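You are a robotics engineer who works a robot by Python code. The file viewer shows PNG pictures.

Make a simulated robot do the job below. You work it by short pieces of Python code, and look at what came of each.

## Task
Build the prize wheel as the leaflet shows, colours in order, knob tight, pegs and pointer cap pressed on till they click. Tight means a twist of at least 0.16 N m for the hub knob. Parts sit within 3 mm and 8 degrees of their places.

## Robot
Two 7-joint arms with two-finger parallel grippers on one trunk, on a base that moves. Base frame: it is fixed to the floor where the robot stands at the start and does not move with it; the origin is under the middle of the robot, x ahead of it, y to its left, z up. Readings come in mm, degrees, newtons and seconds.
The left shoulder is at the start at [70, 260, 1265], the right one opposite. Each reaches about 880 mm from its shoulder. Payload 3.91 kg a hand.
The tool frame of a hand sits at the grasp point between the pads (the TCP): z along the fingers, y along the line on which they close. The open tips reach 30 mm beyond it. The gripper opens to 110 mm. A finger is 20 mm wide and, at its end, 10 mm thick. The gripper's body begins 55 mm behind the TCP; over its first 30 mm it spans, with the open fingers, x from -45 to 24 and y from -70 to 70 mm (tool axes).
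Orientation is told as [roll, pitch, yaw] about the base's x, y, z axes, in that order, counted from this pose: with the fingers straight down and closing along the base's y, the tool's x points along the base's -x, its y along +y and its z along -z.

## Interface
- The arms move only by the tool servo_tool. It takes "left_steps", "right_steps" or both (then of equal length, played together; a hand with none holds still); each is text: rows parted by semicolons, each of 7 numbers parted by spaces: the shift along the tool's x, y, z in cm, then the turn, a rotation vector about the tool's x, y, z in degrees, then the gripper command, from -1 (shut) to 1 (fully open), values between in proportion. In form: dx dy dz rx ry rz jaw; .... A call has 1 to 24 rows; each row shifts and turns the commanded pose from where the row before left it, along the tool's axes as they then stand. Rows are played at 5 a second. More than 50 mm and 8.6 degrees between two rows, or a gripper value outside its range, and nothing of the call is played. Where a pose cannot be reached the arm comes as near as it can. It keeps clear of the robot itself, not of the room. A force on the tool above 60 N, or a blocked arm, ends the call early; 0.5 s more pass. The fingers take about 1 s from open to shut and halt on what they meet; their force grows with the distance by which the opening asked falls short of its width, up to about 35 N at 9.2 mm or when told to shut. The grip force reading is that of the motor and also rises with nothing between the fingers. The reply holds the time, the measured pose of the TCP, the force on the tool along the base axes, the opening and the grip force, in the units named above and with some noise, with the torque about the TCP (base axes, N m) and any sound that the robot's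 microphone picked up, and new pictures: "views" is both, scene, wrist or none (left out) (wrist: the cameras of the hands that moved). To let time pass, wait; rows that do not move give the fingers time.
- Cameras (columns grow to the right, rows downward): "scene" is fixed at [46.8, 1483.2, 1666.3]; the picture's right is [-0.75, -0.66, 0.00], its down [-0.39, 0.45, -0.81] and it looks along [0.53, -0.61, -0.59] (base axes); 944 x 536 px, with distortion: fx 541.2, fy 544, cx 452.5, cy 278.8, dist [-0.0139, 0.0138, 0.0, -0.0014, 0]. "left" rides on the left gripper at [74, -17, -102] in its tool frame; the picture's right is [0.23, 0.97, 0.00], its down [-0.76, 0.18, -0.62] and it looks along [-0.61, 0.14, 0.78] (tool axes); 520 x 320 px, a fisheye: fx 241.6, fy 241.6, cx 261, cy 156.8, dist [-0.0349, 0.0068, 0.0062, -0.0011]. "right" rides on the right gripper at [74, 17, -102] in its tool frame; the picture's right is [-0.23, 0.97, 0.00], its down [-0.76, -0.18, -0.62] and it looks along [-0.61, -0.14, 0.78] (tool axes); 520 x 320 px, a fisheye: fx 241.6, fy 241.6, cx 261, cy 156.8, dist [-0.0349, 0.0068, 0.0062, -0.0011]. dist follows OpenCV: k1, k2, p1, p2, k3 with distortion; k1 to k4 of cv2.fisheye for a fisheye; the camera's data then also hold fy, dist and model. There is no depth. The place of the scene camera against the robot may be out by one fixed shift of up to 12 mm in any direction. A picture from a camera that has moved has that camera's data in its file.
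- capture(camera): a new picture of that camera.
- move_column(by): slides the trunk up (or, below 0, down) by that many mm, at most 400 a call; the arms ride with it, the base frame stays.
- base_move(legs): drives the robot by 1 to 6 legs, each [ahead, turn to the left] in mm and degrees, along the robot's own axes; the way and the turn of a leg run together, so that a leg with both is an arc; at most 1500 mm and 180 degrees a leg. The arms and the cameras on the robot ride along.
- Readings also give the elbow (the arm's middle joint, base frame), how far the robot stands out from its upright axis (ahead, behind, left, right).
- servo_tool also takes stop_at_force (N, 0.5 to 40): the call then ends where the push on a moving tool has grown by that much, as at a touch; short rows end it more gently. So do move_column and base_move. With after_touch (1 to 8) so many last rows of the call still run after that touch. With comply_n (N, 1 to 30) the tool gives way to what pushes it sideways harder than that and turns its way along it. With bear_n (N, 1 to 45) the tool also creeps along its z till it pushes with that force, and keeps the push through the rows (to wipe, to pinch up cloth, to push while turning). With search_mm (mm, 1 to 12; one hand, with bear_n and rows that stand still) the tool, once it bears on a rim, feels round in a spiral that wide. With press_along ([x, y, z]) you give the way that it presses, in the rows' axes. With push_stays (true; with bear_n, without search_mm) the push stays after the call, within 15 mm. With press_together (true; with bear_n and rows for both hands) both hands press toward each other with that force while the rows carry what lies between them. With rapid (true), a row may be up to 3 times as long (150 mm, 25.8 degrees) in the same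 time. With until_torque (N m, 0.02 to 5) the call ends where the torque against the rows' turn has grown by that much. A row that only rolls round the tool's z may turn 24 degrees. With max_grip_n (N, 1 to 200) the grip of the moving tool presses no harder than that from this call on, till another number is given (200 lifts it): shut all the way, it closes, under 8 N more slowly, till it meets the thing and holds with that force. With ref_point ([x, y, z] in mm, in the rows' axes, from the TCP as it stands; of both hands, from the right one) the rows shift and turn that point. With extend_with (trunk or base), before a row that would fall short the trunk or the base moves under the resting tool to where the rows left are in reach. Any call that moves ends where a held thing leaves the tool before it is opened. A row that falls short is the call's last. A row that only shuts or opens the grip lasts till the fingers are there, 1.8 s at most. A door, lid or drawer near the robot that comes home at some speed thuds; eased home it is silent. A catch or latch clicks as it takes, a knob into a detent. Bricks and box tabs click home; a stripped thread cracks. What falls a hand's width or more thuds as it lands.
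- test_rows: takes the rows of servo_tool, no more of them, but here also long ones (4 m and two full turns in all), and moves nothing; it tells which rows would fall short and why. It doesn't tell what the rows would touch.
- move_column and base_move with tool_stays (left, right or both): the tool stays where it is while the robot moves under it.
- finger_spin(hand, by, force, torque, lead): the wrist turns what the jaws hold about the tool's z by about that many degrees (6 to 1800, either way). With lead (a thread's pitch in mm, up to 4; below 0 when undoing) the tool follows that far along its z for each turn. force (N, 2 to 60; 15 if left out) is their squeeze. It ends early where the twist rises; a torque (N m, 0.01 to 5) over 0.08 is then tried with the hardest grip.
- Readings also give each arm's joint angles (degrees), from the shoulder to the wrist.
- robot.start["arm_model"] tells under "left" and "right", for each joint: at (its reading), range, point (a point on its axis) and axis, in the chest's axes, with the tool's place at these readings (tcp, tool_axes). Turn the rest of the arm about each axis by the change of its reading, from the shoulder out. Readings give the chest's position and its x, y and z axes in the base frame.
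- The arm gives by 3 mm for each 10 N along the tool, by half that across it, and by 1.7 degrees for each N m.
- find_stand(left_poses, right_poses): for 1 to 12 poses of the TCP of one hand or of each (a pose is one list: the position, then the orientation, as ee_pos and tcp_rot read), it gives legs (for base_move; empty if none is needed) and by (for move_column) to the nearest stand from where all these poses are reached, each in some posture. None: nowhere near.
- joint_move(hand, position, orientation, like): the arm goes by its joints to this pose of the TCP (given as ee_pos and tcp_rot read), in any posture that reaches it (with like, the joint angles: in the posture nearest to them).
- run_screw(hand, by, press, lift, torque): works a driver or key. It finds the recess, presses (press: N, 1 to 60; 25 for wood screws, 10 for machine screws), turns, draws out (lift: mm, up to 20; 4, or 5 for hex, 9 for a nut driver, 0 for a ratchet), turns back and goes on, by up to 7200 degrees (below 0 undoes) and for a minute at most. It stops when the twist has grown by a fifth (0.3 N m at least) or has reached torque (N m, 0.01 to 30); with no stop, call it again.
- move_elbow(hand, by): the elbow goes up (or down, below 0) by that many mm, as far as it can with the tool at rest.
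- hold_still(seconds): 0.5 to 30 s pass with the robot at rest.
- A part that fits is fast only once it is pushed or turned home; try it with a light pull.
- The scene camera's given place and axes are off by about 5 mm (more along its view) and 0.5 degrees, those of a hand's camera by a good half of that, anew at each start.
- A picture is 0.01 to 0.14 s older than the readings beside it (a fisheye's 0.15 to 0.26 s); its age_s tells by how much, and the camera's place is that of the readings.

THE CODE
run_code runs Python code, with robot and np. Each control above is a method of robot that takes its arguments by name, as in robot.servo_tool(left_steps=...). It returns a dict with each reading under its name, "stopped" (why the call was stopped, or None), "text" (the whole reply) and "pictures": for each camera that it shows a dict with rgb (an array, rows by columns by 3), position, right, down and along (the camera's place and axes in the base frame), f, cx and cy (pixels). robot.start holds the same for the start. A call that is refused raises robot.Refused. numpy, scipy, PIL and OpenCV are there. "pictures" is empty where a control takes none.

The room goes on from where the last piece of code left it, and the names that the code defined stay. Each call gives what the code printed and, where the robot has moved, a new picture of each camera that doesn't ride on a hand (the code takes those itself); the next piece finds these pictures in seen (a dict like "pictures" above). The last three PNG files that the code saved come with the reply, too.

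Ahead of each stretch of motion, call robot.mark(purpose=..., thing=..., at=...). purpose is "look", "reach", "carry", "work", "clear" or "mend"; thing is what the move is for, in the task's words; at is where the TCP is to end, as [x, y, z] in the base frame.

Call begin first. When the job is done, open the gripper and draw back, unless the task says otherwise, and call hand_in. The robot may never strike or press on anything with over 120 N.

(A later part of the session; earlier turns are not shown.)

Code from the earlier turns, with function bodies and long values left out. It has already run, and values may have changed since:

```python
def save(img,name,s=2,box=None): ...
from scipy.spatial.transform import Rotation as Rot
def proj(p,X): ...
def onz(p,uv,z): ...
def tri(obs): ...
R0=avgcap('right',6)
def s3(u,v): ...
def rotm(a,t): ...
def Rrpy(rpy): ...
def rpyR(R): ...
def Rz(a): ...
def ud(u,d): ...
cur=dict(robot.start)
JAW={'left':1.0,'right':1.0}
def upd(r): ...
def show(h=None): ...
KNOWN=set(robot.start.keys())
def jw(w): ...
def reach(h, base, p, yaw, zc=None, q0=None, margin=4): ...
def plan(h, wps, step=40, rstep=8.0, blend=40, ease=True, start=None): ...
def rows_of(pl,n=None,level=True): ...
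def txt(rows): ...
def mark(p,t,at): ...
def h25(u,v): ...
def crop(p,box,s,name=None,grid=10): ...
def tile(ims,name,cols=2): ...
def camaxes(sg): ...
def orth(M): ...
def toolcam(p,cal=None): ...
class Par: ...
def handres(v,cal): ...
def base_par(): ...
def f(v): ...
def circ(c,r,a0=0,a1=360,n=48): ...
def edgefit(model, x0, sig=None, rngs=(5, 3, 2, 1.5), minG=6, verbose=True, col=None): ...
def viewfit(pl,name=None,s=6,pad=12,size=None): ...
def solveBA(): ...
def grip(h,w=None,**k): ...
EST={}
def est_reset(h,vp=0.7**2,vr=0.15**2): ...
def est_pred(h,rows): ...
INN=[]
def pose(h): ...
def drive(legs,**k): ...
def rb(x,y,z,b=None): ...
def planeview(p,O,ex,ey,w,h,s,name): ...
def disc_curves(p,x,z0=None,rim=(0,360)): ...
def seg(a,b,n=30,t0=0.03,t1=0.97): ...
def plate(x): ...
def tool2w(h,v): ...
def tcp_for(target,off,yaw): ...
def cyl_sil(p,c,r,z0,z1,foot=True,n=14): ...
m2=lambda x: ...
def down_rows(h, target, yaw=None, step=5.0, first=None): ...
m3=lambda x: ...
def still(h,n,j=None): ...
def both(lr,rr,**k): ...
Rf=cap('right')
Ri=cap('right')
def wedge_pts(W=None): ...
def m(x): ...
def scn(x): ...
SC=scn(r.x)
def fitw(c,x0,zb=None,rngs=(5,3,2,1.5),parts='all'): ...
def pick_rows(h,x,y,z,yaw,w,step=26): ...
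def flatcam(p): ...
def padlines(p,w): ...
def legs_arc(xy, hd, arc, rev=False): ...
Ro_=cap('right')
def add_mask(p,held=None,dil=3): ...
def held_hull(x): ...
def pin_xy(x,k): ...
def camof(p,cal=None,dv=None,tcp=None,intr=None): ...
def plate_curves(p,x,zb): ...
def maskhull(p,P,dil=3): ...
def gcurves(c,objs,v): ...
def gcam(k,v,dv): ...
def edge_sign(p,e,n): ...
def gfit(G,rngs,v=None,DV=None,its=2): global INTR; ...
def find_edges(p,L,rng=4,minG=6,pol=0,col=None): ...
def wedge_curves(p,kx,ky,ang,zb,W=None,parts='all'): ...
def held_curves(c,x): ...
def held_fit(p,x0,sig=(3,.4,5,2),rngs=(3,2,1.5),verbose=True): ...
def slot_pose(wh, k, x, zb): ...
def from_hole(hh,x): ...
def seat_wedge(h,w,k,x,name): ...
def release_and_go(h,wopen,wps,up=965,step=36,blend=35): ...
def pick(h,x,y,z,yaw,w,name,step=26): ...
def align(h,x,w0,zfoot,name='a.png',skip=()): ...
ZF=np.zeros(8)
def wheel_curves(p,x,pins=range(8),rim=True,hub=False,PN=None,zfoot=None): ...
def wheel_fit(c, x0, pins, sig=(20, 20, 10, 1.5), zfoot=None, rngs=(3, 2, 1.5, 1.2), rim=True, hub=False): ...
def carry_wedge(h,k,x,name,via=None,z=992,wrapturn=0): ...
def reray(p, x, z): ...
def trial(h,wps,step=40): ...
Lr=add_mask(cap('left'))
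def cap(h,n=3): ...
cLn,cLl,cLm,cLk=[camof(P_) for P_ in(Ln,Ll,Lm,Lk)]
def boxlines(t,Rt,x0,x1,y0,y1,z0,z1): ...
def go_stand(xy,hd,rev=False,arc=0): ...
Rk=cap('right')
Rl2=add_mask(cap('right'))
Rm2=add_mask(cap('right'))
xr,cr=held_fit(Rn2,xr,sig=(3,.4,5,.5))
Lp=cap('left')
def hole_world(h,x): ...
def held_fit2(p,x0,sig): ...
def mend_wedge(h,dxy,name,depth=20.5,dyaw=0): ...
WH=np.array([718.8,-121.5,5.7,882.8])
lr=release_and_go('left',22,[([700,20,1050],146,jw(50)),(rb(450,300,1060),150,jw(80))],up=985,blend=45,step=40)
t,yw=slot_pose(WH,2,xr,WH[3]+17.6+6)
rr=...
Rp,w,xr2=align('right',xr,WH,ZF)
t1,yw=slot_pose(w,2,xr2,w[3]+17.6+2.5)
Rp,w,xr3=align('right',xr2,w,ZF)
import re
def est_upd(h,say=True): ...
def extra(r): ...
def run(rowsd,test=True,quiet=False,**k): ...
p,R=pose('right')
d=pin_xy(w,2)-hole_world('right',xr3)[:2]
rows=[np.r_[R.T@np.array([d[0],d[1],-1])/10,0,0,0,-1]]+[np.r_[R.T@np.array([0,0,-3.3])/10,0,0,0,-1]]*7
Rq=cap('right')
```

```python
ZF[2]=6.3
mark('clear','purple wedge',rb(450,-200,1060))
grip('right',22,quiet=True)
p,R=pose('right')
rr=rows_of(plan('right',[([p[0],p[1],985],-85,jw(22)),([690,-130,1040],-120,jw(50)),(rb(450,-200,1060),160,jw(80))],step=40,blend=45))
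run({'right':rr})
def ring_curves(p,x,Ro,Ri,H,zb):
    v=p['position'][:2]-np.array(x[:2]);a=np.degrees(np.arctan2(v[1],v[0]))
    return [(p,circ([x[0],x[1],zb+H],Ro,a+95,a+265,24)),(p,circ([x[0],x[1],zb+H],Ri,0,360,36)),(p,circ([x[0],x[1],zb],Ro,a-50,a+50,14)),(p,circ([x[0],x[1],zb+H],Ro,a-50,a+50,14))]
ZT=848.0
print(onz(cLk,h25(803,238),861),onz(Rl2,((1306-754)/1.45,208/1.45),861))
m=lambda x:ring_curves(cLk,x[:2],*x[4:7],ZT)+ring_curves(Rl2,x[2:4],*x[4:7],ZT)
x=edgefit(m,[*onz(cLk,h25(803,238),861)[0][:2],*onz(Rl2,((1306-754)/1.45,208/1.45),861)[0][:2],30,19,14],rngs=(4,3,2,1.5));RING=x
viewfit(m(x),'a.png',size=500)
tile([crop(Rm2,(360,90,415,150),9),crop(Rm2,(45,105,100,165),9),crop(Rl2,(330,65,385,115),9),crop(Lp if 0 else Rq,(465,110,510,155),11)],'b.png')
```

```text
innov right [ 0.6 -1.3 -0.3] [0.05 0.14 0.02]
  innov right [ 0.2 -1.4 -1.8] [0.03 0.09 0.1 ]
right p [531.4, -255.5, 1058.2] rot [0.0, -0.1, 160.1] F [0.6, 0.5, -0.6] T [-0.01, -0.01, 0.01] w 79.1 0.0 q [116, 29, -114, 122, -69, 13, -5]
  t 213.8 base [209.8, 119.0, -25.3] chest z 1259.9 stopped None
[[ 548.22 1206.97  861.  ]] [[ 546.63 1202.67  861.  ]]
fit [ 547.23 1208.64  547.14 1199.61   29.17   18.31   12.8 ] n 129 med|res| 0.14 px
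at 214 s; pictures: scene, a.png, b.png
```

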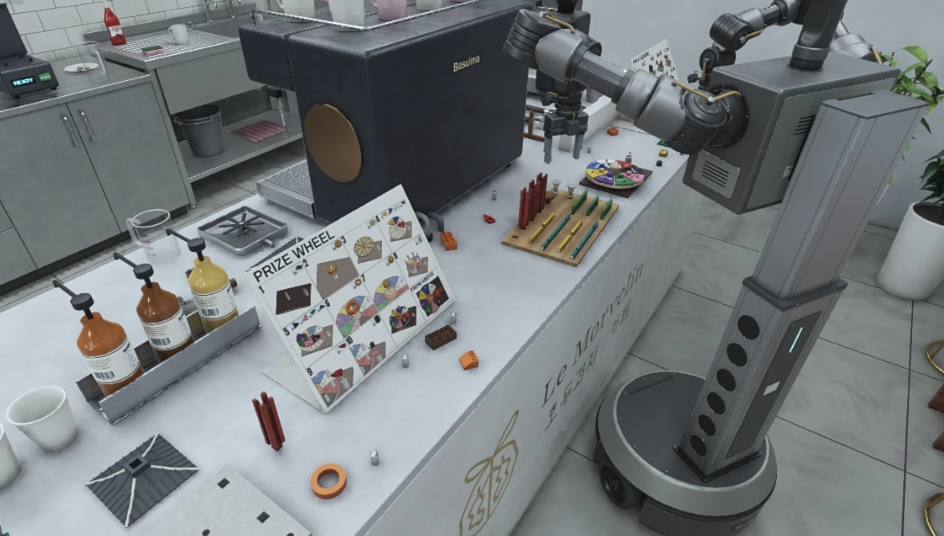

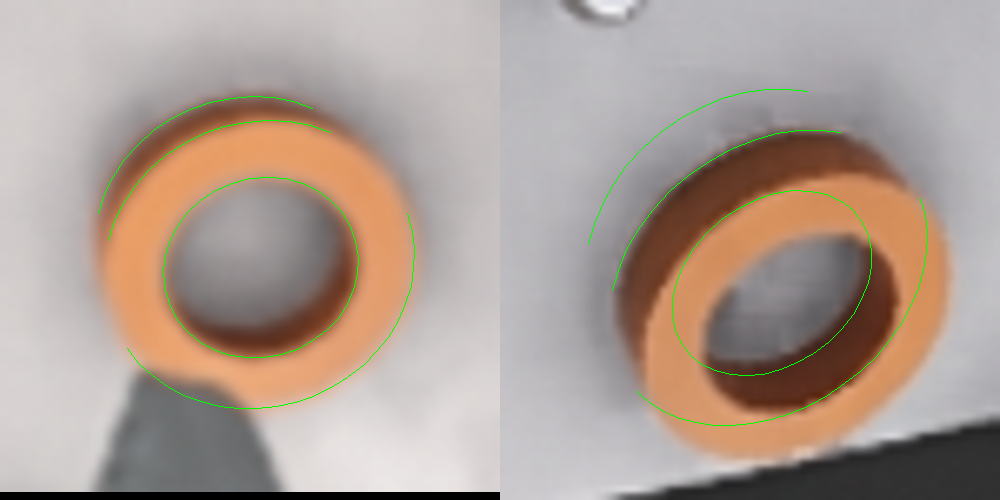

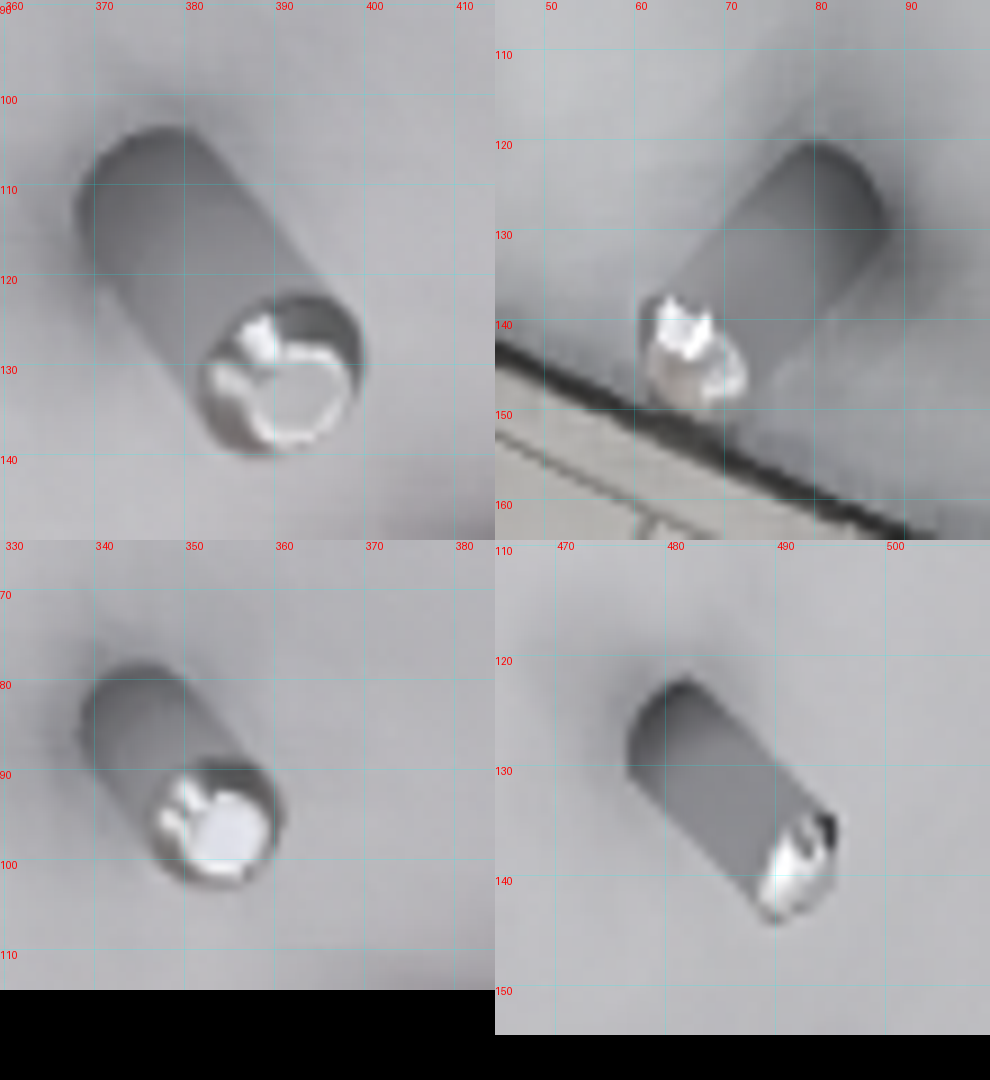

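```python
x=edgefit(m,[547.2,1208.6,548,1209.5,29.5,18.5,13.5],rngs=(3,2,1.5));RING=x
PG=dict(r=7.0,h=25.,H=28.,rt=4.)
def peg_curves(p,c,zb,P=None,top=True,z1=None):
    P=P or PG;out=cyl_sil(p,c,P['r'],zb,zb+(z1 or P['h']-1),True,12)
    if top:
        v=p['position'][:2]-np.array(c[:2]);a=np.degrees(np.arctan2(v[1],v[0]))
        out+=[(p,circ([c[0],c[1],zb+P['H']],P['rt'],0,360,16)),(p,circ([c[0],c[1],zb+P['h']],P['r'],a-85,a+85,14))]
    return out
a0=onz(Rm2,(376,112),ZT)[0];b0=onz(Rm2,(80,128),ZT)[0];print(a0,b0,tri([(Rm2,(392.5,133.3)),(Rl2,(354.7,97.2))]))
m2=lambda x:peg_curves(Rm2,x[:2],ZT,dict(zip(PG,x[4:8])))+peg_curves(Rl2,x[2:4],ZT,dict(zip(PG,x[4:8])))
y=edgefit(m2,[*a0[:2],*onz(Rl2,(345.3,85),ZT)[0][:2],7,25,28,4],rngs=(3,2,1.5),minG=4)
tile(viewfit(m(x),size=450)+viewfit(m2(y),size=450),'a.png')
cRk,cRo,cLr,cRi=camof(Rk),camof(Ro_),camof(Lr),camof(Ri)
PEG={'A':y[:2],'B':b0[:2],'C':onz(cRk,h25(424,303),ZT)[0][:2],'D':onz(cLr,(232/1.4,25/1.4),ZT)[0][:2],'E':onz(camof(Rf),h25(255,396),ZT)[0][:2],'F':onz(camof(Rf),h25(147,122),ZT)[0][:2],'G':onz(cRo,h25(950,133),ZT)[0][:2],'H':onz(SC,(694.5,110),ZT)[0][:2]}
print(PEG,'knob',onz(cRo,h25(846,76),865),'H from R0',onz(camof(R0),(197.5,203.5),ZT))
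```

```text
fit [ 547.65 1208.26  549.57 1209.31   29.02   18.34   14.12] n 152 med|res| 0.08 px
[ 519.61 1131.37  848.  ] [646.6  929.12 848.  ] (array([ 519.6 , 1129.34,  878.32]), [0.6878266196350104, 0.6878266196347735])
fit [ 519.53 1131.81  520.95 1130.87    7.05   26.8    27.65    4.15] n 132 med|res| 0.13 px
{'A': array([ 519.53, 1131.81]), 'B': array([646.6 , 929.12]), 'C': array([703.21, 647.92]), 'D': array([946.17, 231.73]), 'E': array([ 979.89, -133.43]), 'F': array([ 906.35, -289.81]), 'G': array([ 634.98, -498.31]), 'H': array([  780.45, -1001.41])} knob [[ 686.54 -441.08  865.  ]] H from R0 [[ 839.19 -613.31  848.  ]]
at 214 s; pictures: a.png
```

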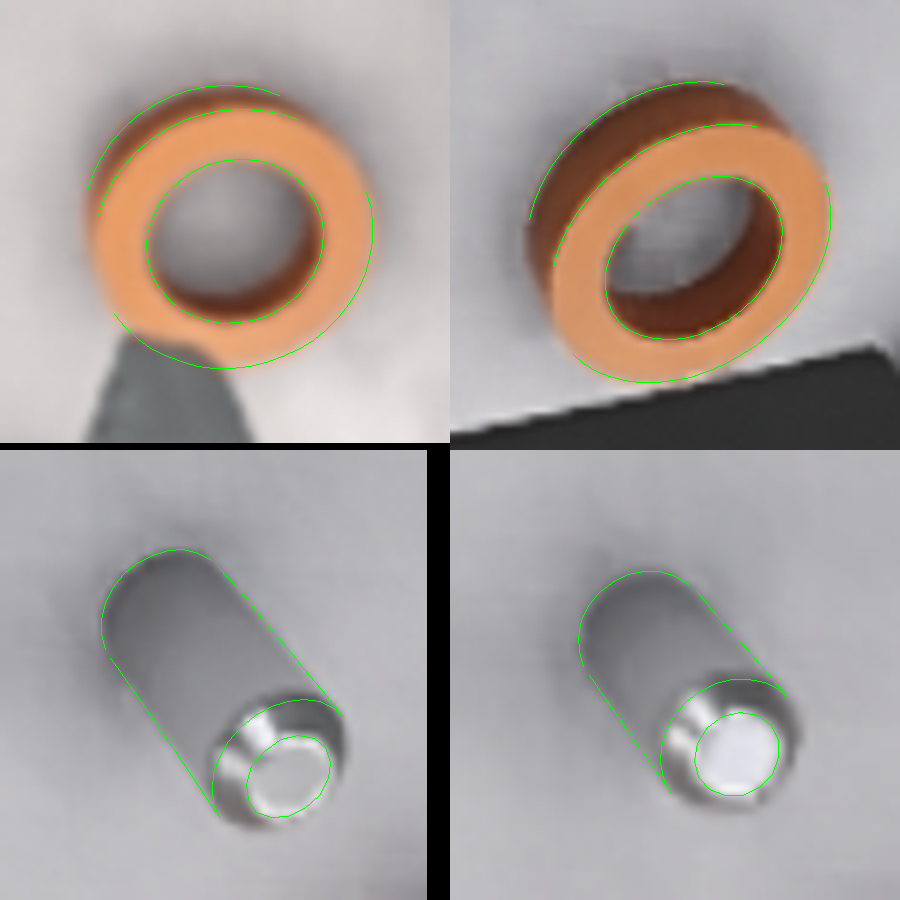

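```python
PG.update(r=7.03,h=25.5,H=28.,rt=4.15)
PEG['C']=onz(SC,s3(266,812),ZT)[0][:2];print(PEG['C'],onz(camof(R0),(87.5,203),ZT))
for B in([*ud(900,-345),30],[*ud(940,-345),25],[*ud(860,-345),35]):
    print(np.round(B),reach('left',B,[520,1131,892],190),reach('right',B,[548,1208,886],200),reach('right',B,[548,1208,1000],200)[0])
B=[*ud(900,-345),30]
mark('reach','ring and peg',[548,1208,886])
r=go_stand(B[:2],B[2],rev=True)
Lk4=cap('left');Rk4=cap('right');tile([crop(P_,(0,0,520,320),1.45,grid=0) for P_ in(Lk4,Rk4)],'a.png')
```

```text
[657.64 767.03] [[  788.5  -1006.04   848.  ]]
[130. 916.  30.] (True, 462, [446.0, -9.0, -368.0], 'j7=-13', [88, -3, -110, 93, -70, -3, -174]) (True, 533, [508.0, 44.0, -374.0], 'j7=5', [90, -11, -116, 72, -65, 8, 175]) True
[126. 956.  25.] (True, 449, [431.0, -7.0, -368.0], 'j7=-5', [88, -3, -110, 97, -71, -4, -171]) (True, 522, [489.0, 50.0, -374.0], 'j7=3', [90, -11, -116, 76, -65, 6, 179]) True
[133. 876.  35.] (True, 478, [463.0, -13.0, -368.0], 'j7=-22', [89, -4, -110, 89, -70, -1, -177]) (True, 546, [530.0, 34.0, -374.0], 'j7=5', [90, -11, -117, 68, -65, 10, 171]) True
  innov left [-2.  -2.8 -0.5] [-0.07  0.14 -0.27]
  innov right [-3.  -2.7 -0.6] [ 0.06  0.01 -0.14]
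left p [551.1, -300.7, 1059.0] rot [0.2, -0.1, 90.5] F [0.9, -0.2, 0.4] T [-0.01, 0.04, -0.02] w 80.2 0.0 q [118, 43, -118, 122, -72, 13, -19]
right p [51.9, -349.8, 1058.8] rot [0.0, -0.1, 100.8] F [0.1, 0.3, 0.0] T [-0.02, 0.01, 0.0] w 79.1 0.0 q [116, 29, -114, 122, -69, 13, -5]
  t 217.0 base [210.4, 120.6, -84.4] chest z 1259.9 stopped None
[[-150.0, 0.2], [-649.0, 0.0], [0.0, 114.2]]
  innov left [-3.2 -0.  -0. ] [-0.01  0.05  0.22]
  innov right [-2.3  0.6 -0.8] [ 0.04 -0.06  0.32]
left p [379.6, 1401.8, 1059.1] rot [0.1, -0.2, -156.1] F [-0.9, 0.4, -0.3] T [-0.02, 0.0, -0.02] w 80.2 0.1 q [118, 43, -118, 122, -72, 13, -19]
right p [620.7, 962.3, 1058.2] rot [0.0, 0.0, -145.8] F [0.6, 0.8, 0.4] T [-0.02, -0.03, -0.01] w 79.1 0.1 q [116, 29, -114, 122, -69, 13, -5]
  t 226.2 base [129.0, 923.4, 28.6] chest z 1260.7 stopped None
at 226 s; pictures: scene, a.png
```

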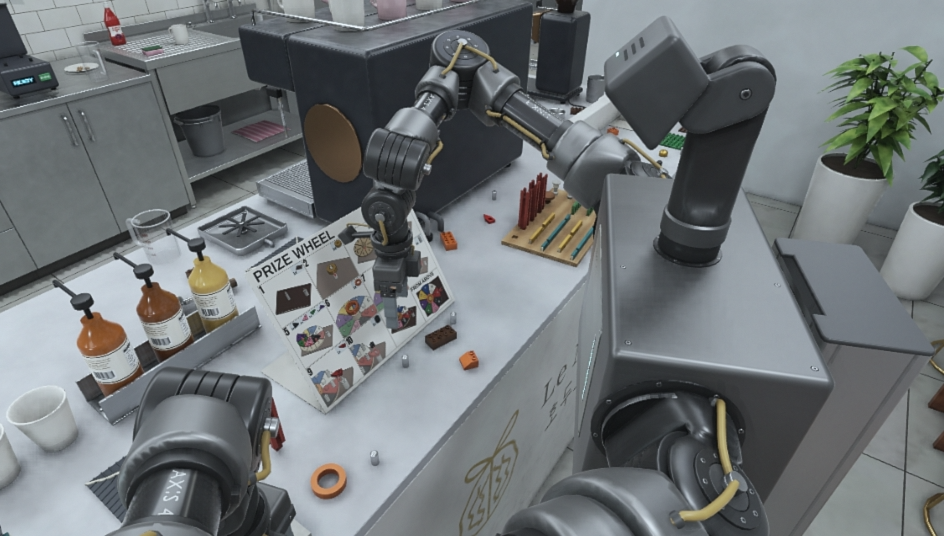

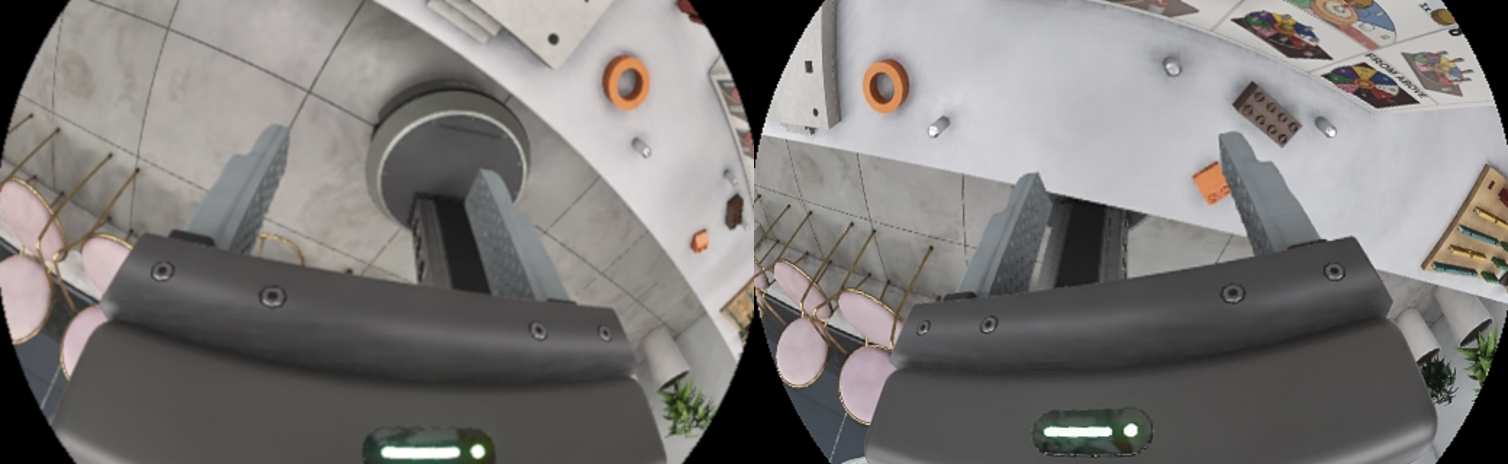

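```python
def fitpeg(c,c0,rngs=(5,3,2,1.5),zb=None):
    return edgefit(lambda x:peg_curves(c,x,ZT if zb is None else zb),c0,rngs=rngs,minG=4)
add_mask(Lk4);add_mask(Rk4);a=PEG['A']
mark('reach','peg',[a[0],a[1],892.5])
run({'left':rows_of(plan('left',[([a[0]-20,a[1]+45,1000],205,jw(34)),([a[0],a[1],945],205,jw(30))],blend=50))+still('left',1,jw(30))})
La4=add_mask(cap('left'));a=fitpeg(La4,a);tile([crop(La4,(0,0,520,320),1.45,grid=0)]+viewfit(peg_curves(La4,a,ZT),size=450),'a.png')
```

```text
innov left [-0.9  0.1  0.4] [-0.18  0.14 -0.1 ]
left p [518.6, 1131.9, 945.4] rot [0.1, -0.2, -155.1] F [0.0, -0.5, -0.5] T [-0.01, 0.0, 0.0] w 30.0 0.0 q [99, -3, -113, 100, -66, 5, 8]
  t 228.9 base [129.0, 923.4, 28.5] chest z 1260.0 stopped None
fit [ 520.36 1131.1 ] n 66 med|res| 0.15 px
at 229 s; pictures: scene, a.png
```

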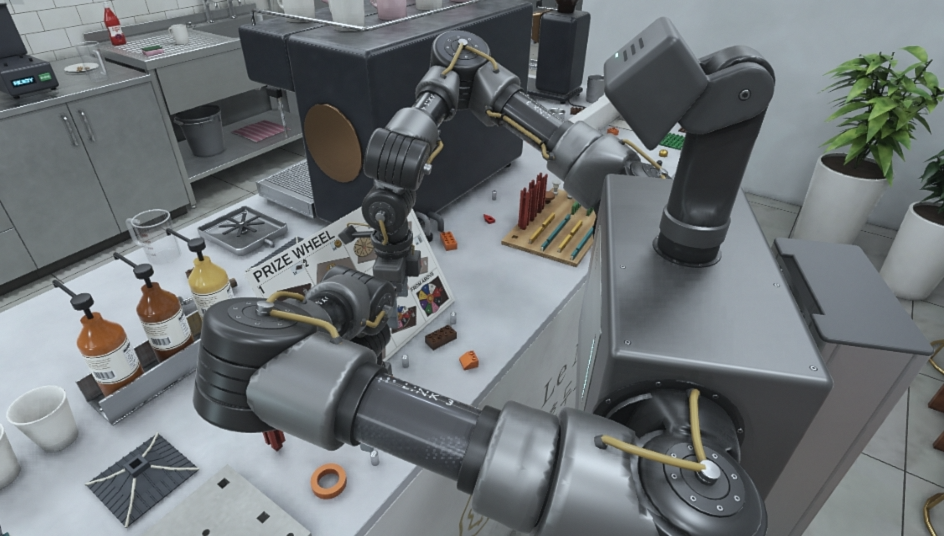

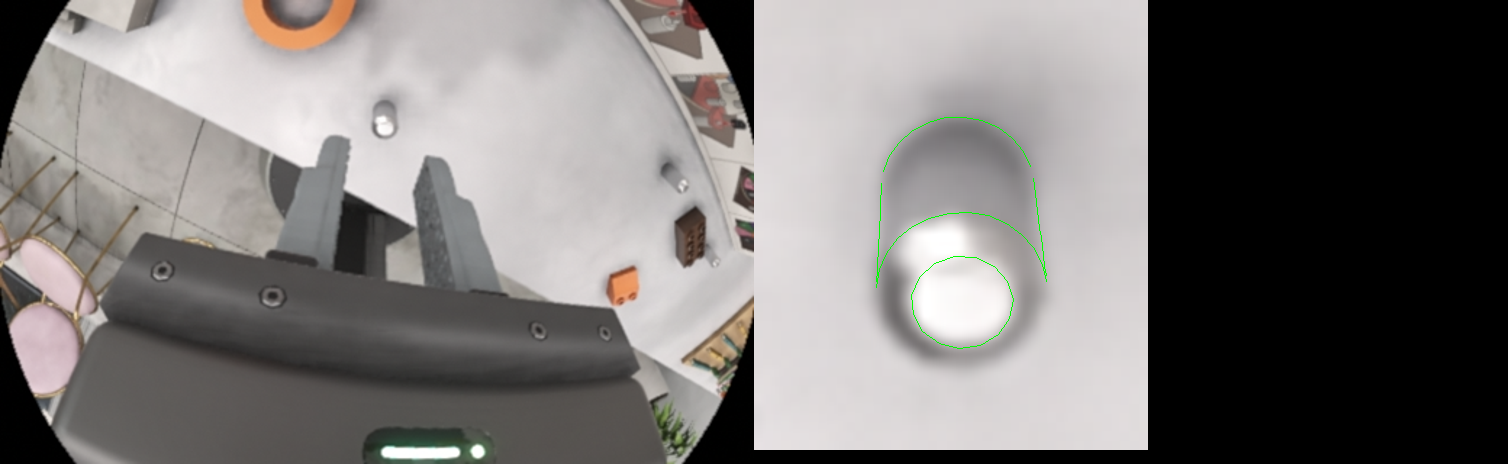

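```python
pick('left',a[0],a[1],892.5,205,26,'peg')
def heldpeg_curves(c,x):
    # x: centre of the underside (flat frame) and lean about y in degrees
    cs=peg_curves(c,[0,0],0,top=False,z1=11) if 0 else None
    v=c['position'][:2]-np.array(x[:2]);an=np.degrees(np.arctan2(v[1],v[0]));r=PG['r'];Rm=rotm([0,1,0],np.radians(x[3]));T=lambda L:L@Rm.T+np.array(x[:3])
    out=[circ([0,0,0],r,an-75,an+75,16),circ([0,0,PG['H']],PG['rt'],0,360,16),circ([0,0,PG['h']],r,an-50,an+50,10),circ([0,0,PG['h']],r,an+140,an+220,8)]
    for sg in(1,-1):
        e=r*np.array([np.cos(np.radians(an+sg*84)),np.sin(np.radians(an+sg*84))]);out.append(seg([*e,0],[*e,7],6,0,1))
    return [(c,T(L)) for L in out]
def heldpeg_fit(p,x0,sig=(3,.4,1,.3),rngs=(4,3,2,1.5)):
    c=flatcam(p);c.pop('mask',None);x=edgefit(lambda x:heldpeg_curves(c,x),x0,sig=sig,rngs=rngs,minG=4);return x,heldpeg_curves(c,x)
Lb4=cap('left');pgL,cl=heldpeg_fit(Lb4,[0,0,ZT-892.5,0])
p,_=pose('left');hd=cur['robot x, y, heading'][2]
lr=rows_of(plan('left',[([p[0],p[1],990],205,-1),(rb(450,290,1060),hd+175,-1)],blend=45))
rg=RING[:2]
rr=still('right',3)+rows_of(plan('right',[([rg[0]+8,rg[1]-45,1010],205,jw(78)),([rg[0],rg[1],950],200,jw(76))],blend=50,step=32))+still('right',1,jw(76))
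mark('reach','ring',[rg[0],rg[1],886])
both(lr,rr)
Lc4=cap('left');pgL2,cl2=heldpeg_fit(Lc4,pgL)
Ra4=add_mask(cap('right'));m=lambda x:ring_curves(Ra4,x,29.02,18.35,14.1,ZT);rg=edgefit(m,rg)
tile(viewfit(cl,size=450)+viewfit(cl2,size=450)+viewfit(m(rg),size=450)+[crop(Ra4,(0,0,520,320),1.4,grid=0)],'a.png')
```

```text
innov left [-1.3 -2.2 -1.5] [ 0.36 -0.05 -0.1 ]
  before closing F [0.4, 0.0, -0.2] p [519.1, 1128.9, 891.0]
  innov left [-0.5 -1.4 -1. ] [ 0.26 -0.04 -0.07]
left p [519.4, 1128.9, 891.0] rot [-0.3, 0.2, -155.1] F [-0.4, 0.1, 0.3] T [0.0, -0.02, -0.01] w 12.8 35.3 q [93, -5, -117, 96, -62, 0, 6]
  t 230.8 base [129.0, 923.4, 28.5] chest z 1260.5 stopped None
fit [ -0.57  -0.49 -44.98  -1.4 ] n 54 med|res| 0.30 px
  innov left [-2.1 -1.  -1.8] [-0.09 -0.04  0.3 ]
  innov right [ 0.4  0.1 -0.2] [-0.06 -0.13  0.2 ]
left p [384.0, 1392.0, 1058.2] rot [0.1, 0.0, -156.2] F [-0.1, -0.8, -0.3] T [0.03, 0.02, 0.01] w 12.7 34.9 q [117, 42, -117, 122, -73, 13, -17]
right p [548.0, 1208.4, 949.8] rot [0.1, 0.1, -159.8] F [-0.5, 0.2, -0.9] T [-0.01, -0.02, -0.02] w 76.2 0.0 q [99, -11, -115, 78, -66, 13, 9]
  t 234.5 base [129.0, 923.4, 28.5] chest z 1259.6 stopped None
fit [ -4.45  -1.75 -53.94  -3.76] n 58 med|res| 0.40 px
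fit [ 547.57 1209.51] n 88 med|res| 0.15 px
at 235 s; pictures: scene, a.png
```

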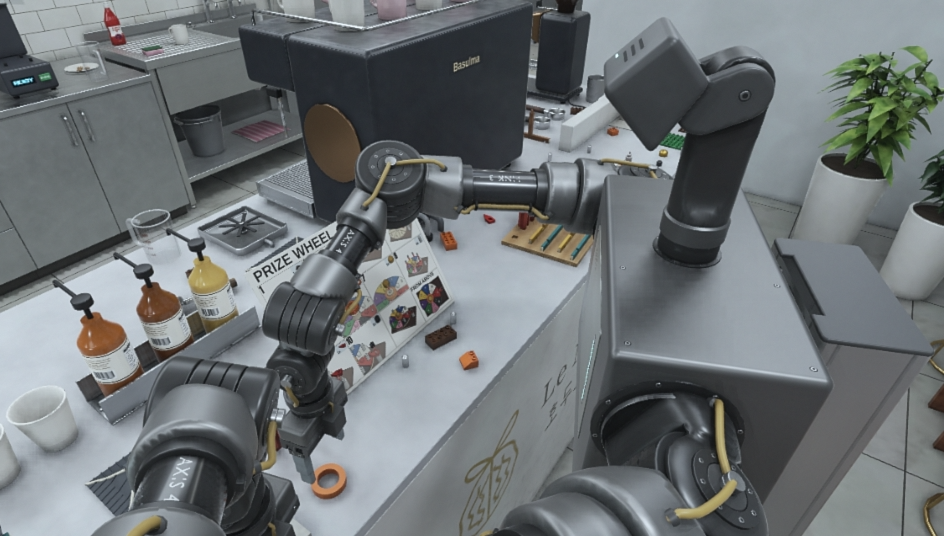

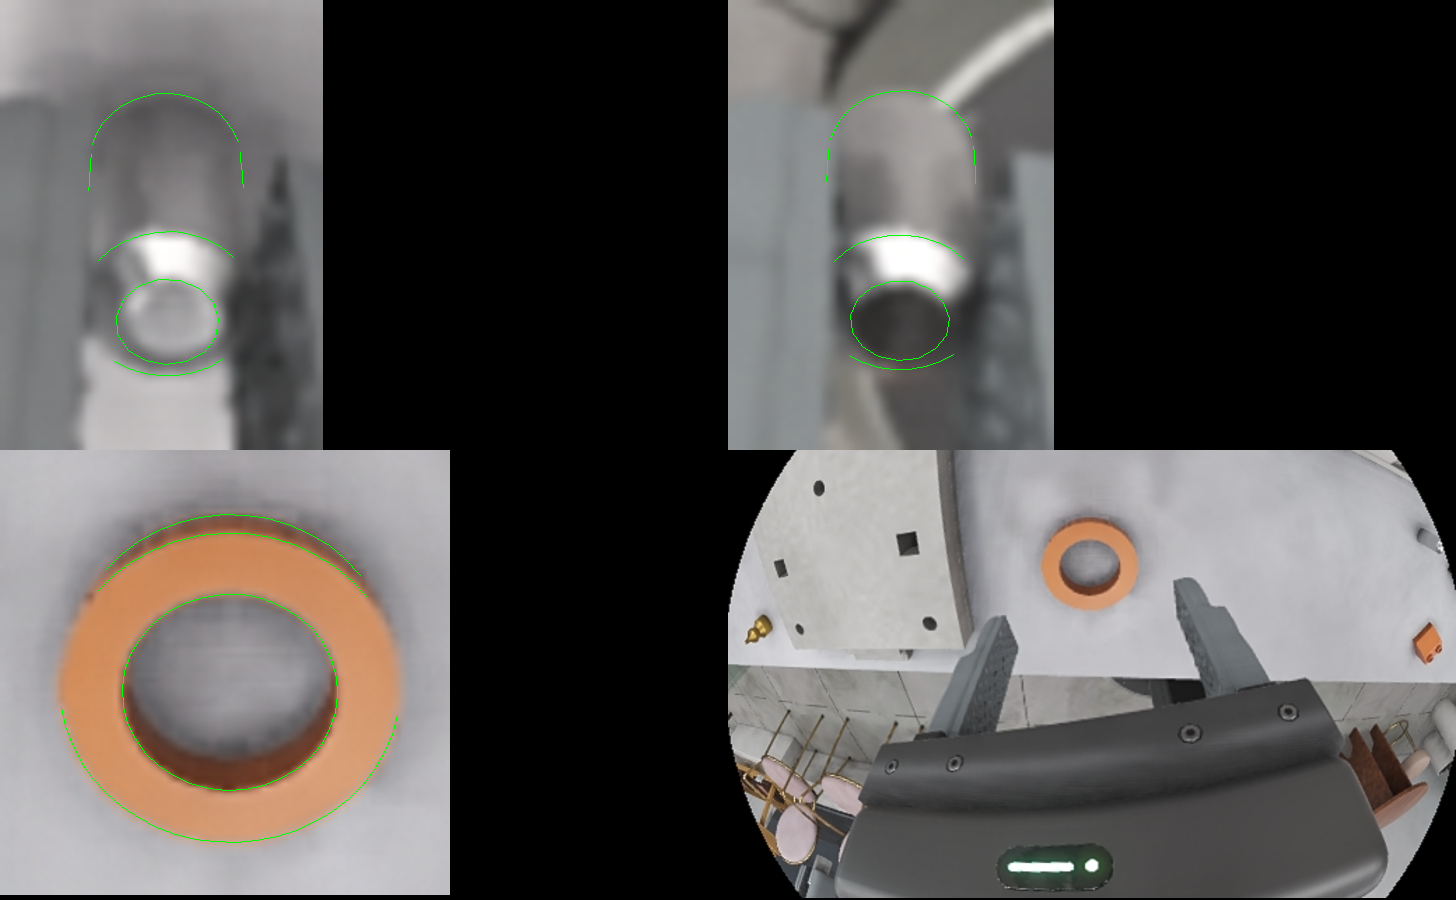

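```python
def edgefit(model,x0,sig=None,rngs=(5,3,2,1.5),minG=6,verbose=True,col=None):
    x=np.array(x0,float);x00=x.copy();sig=np.full(len(x),50.) if sig is None else np.array(sig,float)
    for rng in rngs:
        E=[find_edges(p,L,rng,minG,col=col) for p,L in model(x)]
        def F(x): return np.concatenate([(((proj(p,L)-e)*n).sum(1))[ok]/0.5 for (p,L),(e,n,ok) in zip(model(x),E)])
        for it in range(6):
            r=F(x);J=np.array([(F(x+1e-3*np.eye(len(x))[i])-r)/1e-3 for i in range(len(x))]).T;w=(1/(1+(r/(1.0 if it else 2.5))**2))*0.4
            dx=-np.linalg.solve(J.T@(J*w[:,None])+np.diag(1/sig**2),J.T@(w*r)+(x-x00)/sig**2);x=x+dx
            if np.abs(dx).max()<0.003: break
    res=F(x)*0.5
    if verbose: print('fit',x,'n',len(res),'med|res| %.2f px'%np.median(np.abs(res)))
    return x
PG['h']=25.0
for P_ in(Lb4,Lc4): pgL,cl=heldpeg_fit(P_,[0,0,-43.3,0],sig=(3,.4,.05,.02))
mark('reach','ring',[rg[0],rg[1],886])
run({'right':rows_of(plan('right',[([rg[0],rg[1],925],152,jw(74)),([rg[0],rg[1],886.3],150,jw(72))],step=30,blend=12))})
Rb4=add_mask(cap('right'));m=lambda x:ring_curves(Rb4,x,29.02,18.35,14.1,ZT);print(edgefit(m,rg),pose('right')[0])
grip('right')
Rc4=cap('right');tile([crop(Rc4,(0,0,520,320),1.45,grid=0)]+viewfit(cl,size=450),'a.png')
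```

```text
fit [ -0.18  -0.35 -43.3   -0.  ] n 50 med|res| 0.35 px
fit [ -0.28  -0.13 -43.3   -0.  ] n 52 med|res| 0.40 px
  innov right [ 0.4 -2.  -0.3] [-0.09  0.05  0.  ]
right p [548.0, 1207.5, 886.0] rot [0.1, 0.0, 150.0] F [-0.1, -0.1, -0.2] T [-0.01, 0.02, -0.03] w 72.8 0.0 q [87, -11, -111, 70, -69, 4, 51]
  t 236.9 base [129.0, 923.4, 28.5] chest z 1263.5 stopped None
fit [ 547.01 1210.76] n 88 med|res| 0.20 px
[ 547.01 1210.76] [ 547.7  1208.9   886.21]
  innov right [ 0.3 -1.  -0.4] [ 0.02 -0.01  0.  ]
right p [548.0, 1207.9, 885.8] rot [0.0, 0.0, 150.0] F [-0.2, -0.9, 0.7] T [0.03, 0.0, -0.02] w 56.6 35.2 q [87, -11, -111, 70, -70, 4, 51]
  t 238.1 base [129.0, 923.4, 28.5] chest z 1263.5 stopped None
at 238 s; pictures: scene, a.png
```

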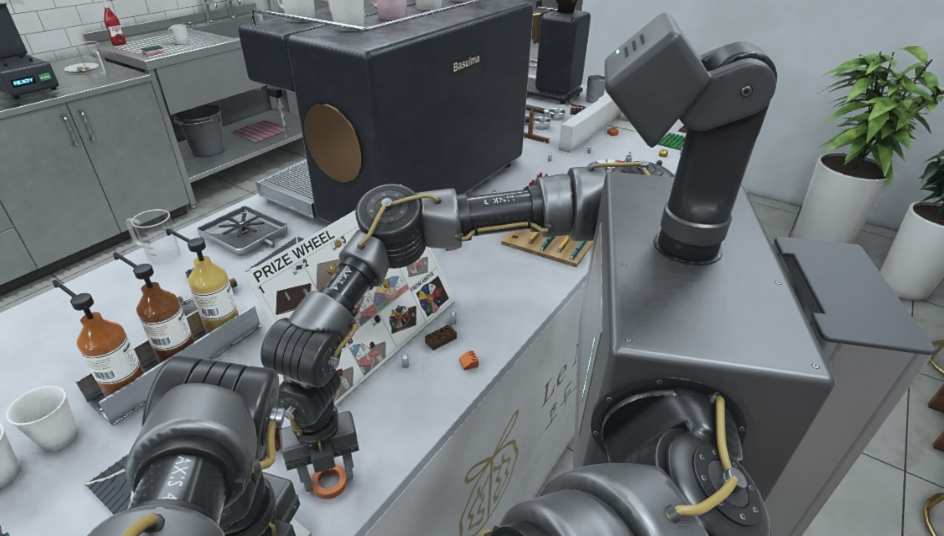

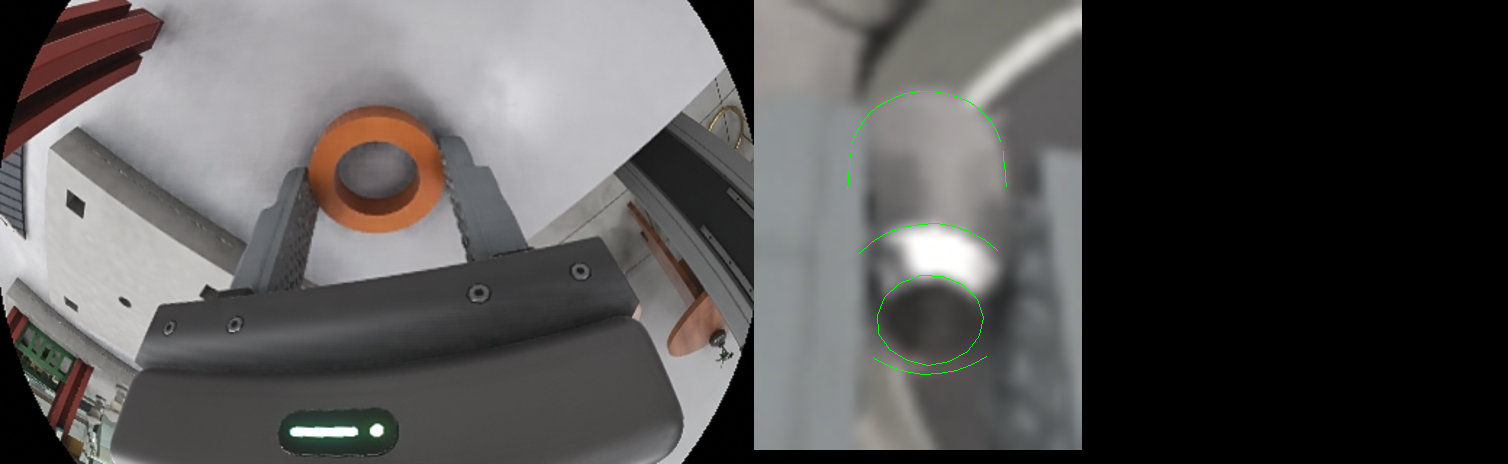

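```python
p,_=pose('right');hd=cur['robot x, y, heading'][2]
mark('carry','ring',[719,-121,926])
run({'right':rows_of(plan('right',[([p[0]-3,p[1]-3,1010],150,-1),(rb(450,-200,1060),hd+130,-1)],blend=45))})
Rd4=cap('right');c=flatcam(add_mask(dict(Rd4),None,1))
mr=lambda x:ring_curves(c,x,29.02,18.35,14.1,x[2])
rgH=edgefit(mr,[0,0,-38],sig=[3,.4,1.5],rngs=(4,3,2,1.5));viewfit(mr(rgH),'a.png',size=500)
PEG['H']=np.array([785,-1004.])
for B in([*ud(-392,-340),22],[*ud(-360,-340),20],[*ud(-420,-342),22]):
    print(np.round(B))
    for nm,h,xy,zs in(('hub','right',[719,-121],(925,1000)),('knob','right',[686,-441],(885,960)),('H','right',PEG['H'],(892,1000)),('F','right',PEG['F'],(892,1000)),('G','left',PEG['G'],(892,1000)),('hub','left',[719,-121],(925,1000))):
        print('  ',nm,h,[(lambda r:(r[0],r[1],r[4]))(reach(h,B,[*xy,z],0,margin=2)) for z in zs])
```

```text
innov right [1.5 1.4 0. ] [ 0.09 -0.04  0.2 ]
right p [621.4, 963.8, 1060.0] rot [-0.1, 0.0, 158.7] F [0.4, -0.3, -0.7] T [-0.01, 0.0, -0.01] w 56.6 35.2 q [115, 29, -113, 121, -70, 13, 50]
  t 240.8 base [129.0, 923.4, 28.5] chest z 1261.1 stopped None
fit [ -1.27   0.14 -37.57] n 77 med|res| 0.17 px
[ 253. -370.   22.]
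   hub right [(True, 555, [94, -13, -115, 68, -67, 13, 173]), (True, 555, [102, -12, -112, 72, -70, 19, 175])]
   knob right [(True, 307, [91, 32, -120, 128, -66, -17, 182]), (True, 307, [101, 33, -116, 136, -70, -7, 189])]
   H right [(True, 559, [102, 91, -129, 63, -66, 11, 65]), (False, 559, [127, 83, -145, 47, -82, 17, 53])]
   F right [(True, 573, [91, 8, -121, 58, -63, 16, 144]), (True, 573, [102, 11, -119, 66, -70, 21, 146])]
   G left [(False, 573, [62, -21, -84, 82, -82, -29, -175]), (False, 573, [81, -21, -83, 91, -82, -9, -161])]
   hub left [(True, 499, [92, 5, -109, 86, -71, 4, -189]), (True, 499, [100, 6, -106, 90, -75, 10, -187])]
[ 250. -339.   20.]
   hub right [(True, 539, [94, -10, -114, 74, -67, 11, 176]), (True, 539, [102, -9, -111, 78, -70, 17, 178])]
   knob right [(True, 305, [91, 35, -120, 129, -65, -17, 179]), (True, 305, [101, 37, -116, 136, -70, -7, 186])]
   H right [(True, 585, [107, 84, -145, 55, -58, 23, 67]), (False, 585, [128, 82, -145, 46, -82, 16, 52])]
   F right [(True, 569, [91, 10, -121, 60, -63, 16, 144]), (True, 569, [102, 12, -119, 67, -70, 21, 146])]
   G left [(False, 591, [58, -21, -81, 81, -82, -32, -179]), (False, 591, [79, -21, -81, 89, -82, -12, -163])]
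   hub left [(True, 495, [92, 4, -109, 87, -71, 3, -187]), (True, 495, [100, 5, -106, 91, -75, 10, -184])]
[ 254. -398.   22.]
   hub right [(True, 578, [93, -19, -117, 58, -67, 17, 170]), (True, 578, [102, -17, -113, 63, -70, 22, 172])]
   knob right [(True, 320, [91, 28, -119, 125, -66, -16, 184]), (True, 320, [101, 29, -115, 133, -69, -6, 191])]
   H right [(True, 538, [124, 93, -145, 70, -69, 5, 69]), (False, 538, [129, 84, -145, 56, -82, 14, 60])]
   F right [(True, 588, [90, 3, -123, 51, -63, 20, 143]), (True, 588, [101, 6, -120, 59, -70, 24, 145])]
   G left [(False, 553, [66, -21, -88, 82, -82, -24, -172]), (False, 553, [85, -21, -85, 91, -82, -6, -159])]
   hub left [(True, 498, [92, 9, -110, 86, -71, 4, -193]), (True, 498, [100, 10, -106, 90, -75, 10, -190])]
at 241 s; pictures: scene, a.png
```

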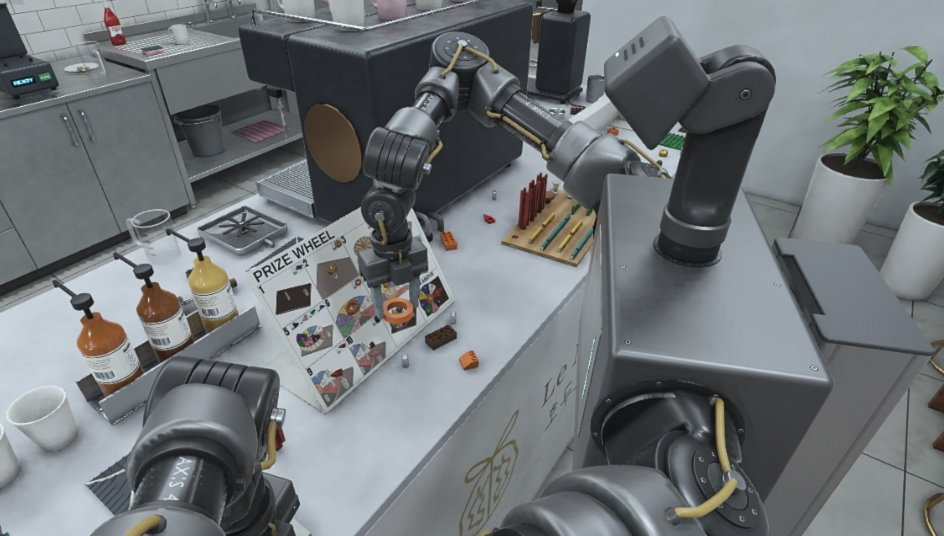

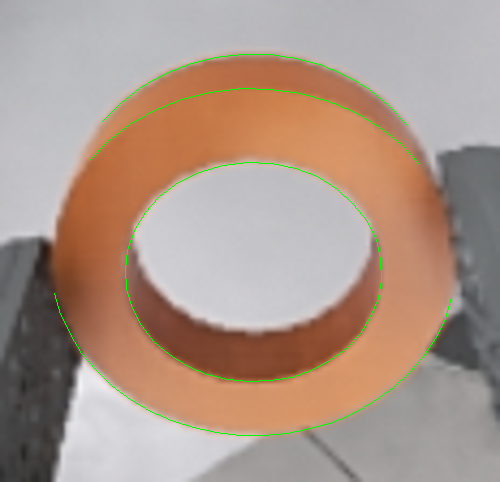

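```python
def okpose(h,B,xy,zs,m=3):
    for z in zs:
        r=reach(h,B,[*xy,z],0,margin=m)
        if not r[0] or r[1]>612: return False
    return True
w0=[719,-121.3,4.5]
T={'hub':([719,-121],(925,1000)),'knob':([686,-441],(885,960)),'H':(PEG['H'],(892,970)),'F':(PEG['F'],(892,980)),'G':(PEG['G'],(892,980)),'E':(PEG['E'],(892,980))}
for k in range(8):T['p%d'%k]=(pin_xy(w0,k),(930,990))
for u in(-330,-380):
    for hd in(20,12,5,-3,-12,-20):
        B=[*ud(u,-340),hd]
        print(u,hd,'R:',[n for n,(xy,zs) in T.items() if okpose('right',B,xy,zs)],'L:',[n for n,(xy,zs) in T.items() if okpose('left',B,xy,zs)])
```

```text
-330 20 R: ['hub', 'knob', 'H', 'F', 'p0', 'p1', 'p2', 'p3', 'p4', 'p5', 'p6', 'p7'] L: ['hub', 'p0', 'p1', 'p2', 'p3', 'p4', 'p5', 'p6', 'p7']
-330 12 R: ['hub', 'knob', 'F', 'p4', 'p5', 'p6', 'p7'] L: ['hub', 'p0', 'p1', 'p2', 'p3', 'p4', 'p5', 'p6', 'p7']
-330 5 R: ['knob', 'G', 'p5', 'p6', 'p7'] L: ['hub', 'p0', 'p1', 'p2', 'p3', 'p4', 'p5', 'p6', 'p7']
-330 -3 R: ['knob', 'G'] L: ['hub', 'knob', 'p0', 'p1', 'p2', 'p3', 'p4', 'p5', 'p6', 'p7']
-330 -12 R: ['knob', 'G'] L: ['hub', 'knob', 'F', 'G', 'p0', 'p1', 'p2', 'p3', 'p5', 'p6', 'p7']
-330 -20 R: ['knob', 'G'] L: ['hub', 'knob', 'F', 'G', 'E', 'p0', 'p1', 'p2', 'p6', 'p7']
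-380 20 R: ['hub', 'knob', 'F', 'p0', 'p4', 'p5', 'p6', 'p7'] L: ['hub', 'p0', 'p1', 'p2', 'p3', 'p4', 'p5', 'p6', 'p7']
-380 12 R: ['knob', 'H', 'p5', 'p6', 'p7'] L: ['hub', 'p0', 'p1', 'p2', 'p3', 'p4', 'p5', 'p6', 'p7']
-380 5 R: ['knob', 'H', 'G', 'p6'] L: ['hub', 'knob', 'p0', 'p1', 'p2', 'p3', 'p4', 'p5', 'p6', 'p7']
-380 -3 R: ['knob', 'H', 'G'] L: ['hub', 'knob', 'F', 'G', 'p0', 'p1', 'p2', 'p3', 'p4', 'p5', 'p6', 'p7']
-380 -12 R: ['knob', 'G'] L: ['hub', 'knob', 'F', 'G', 'E', 'p0', 'p1', 'p2', 'p3', 'p5', 'p6', 'p7']
-380 -20 R: ['knob', 'G'] L: ['hub', 'knob', 'F', 'G', 'E', 'p0', 'p1', 'p2', 'p6', 'p7']
at 241 s; pictures: none, as the robot has not moved
```

```python
B=[*ud(-368,-342),20]
mark('carry','ring',[719,-121,926])
r=go_stand(B[:2],B[2])
Re4=add_mask(cap('right'),[np.r_[circ([-1,0,-23],30),circ([-1,0,-38],30)]]);Le4=add_mask(cap('left'),[np.r_[circ([0,0,-15],8),circ([0,0,-44],8)]])
tile([crop(P_,(0,0,520,320),1.45,grid=0) for P_ in(Le4,Re4)],'a.png')
```

```text
innov left [ 2.8 -1.1 -0.5] [ 0.01 -0.13  0.08]
  innov right [ 3.5 -1.5  0.5] [-0.04 -0.2   0.05]
left p [475.9, 512.2, 1058.6] rot [-0.1, 0.0, 92.8] F [0.2, 0.2, -0.5] T [-0.03, -0.02, 0.01] w 12.7 35.4 q [117, 42, -117, 122, -73, 13, -17]
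right p [-8.8, 445.3, 1060.5] rot [-0.2, -0.1, 47.7] F [-0.6, 0.1, -1.5] T [0.01, 0.03, 0.01] w 56.6 34.5 q [115, 29, -113, 121, -70, 13, 50]
  t 245.7 base [126.2, 919.9, -82.4] chest z 1261.3 stopped None
[[150.0, -2.2], [1123.0, 0.0], [0.0, 104.6]]
  innov left [ 5.1 -4.3 -0. ] [ 0.08  0.03 -0.15]
  innov right [ 4.  -3.3  0.8] [ 0.08 -0.08 -0.37]
left p [574.8, 85.7, 1058.7] rot [-0.1, 0.0, -163.4] F [-0.4, 0.1, 0.4] T [-0.01, 0.02, 0.0] w 12.7 34.9 q [117, 42, -117, 122, -73, 12, -17]
right p [755.8, -367.6, 1061.2] rot [-0.2, 0.0, 151.3] F [0.5, -0.4, -0.3] T [-0.03, 0.0, 0.01] w 56.6 35.5 q [115, 29, -113, 121, -70, 13, 50]
  t 257.1 base [258.8, -347.2, 21.6] chest z 1261.0 stopped None
at 257 s; pictures: scene, a.png
```

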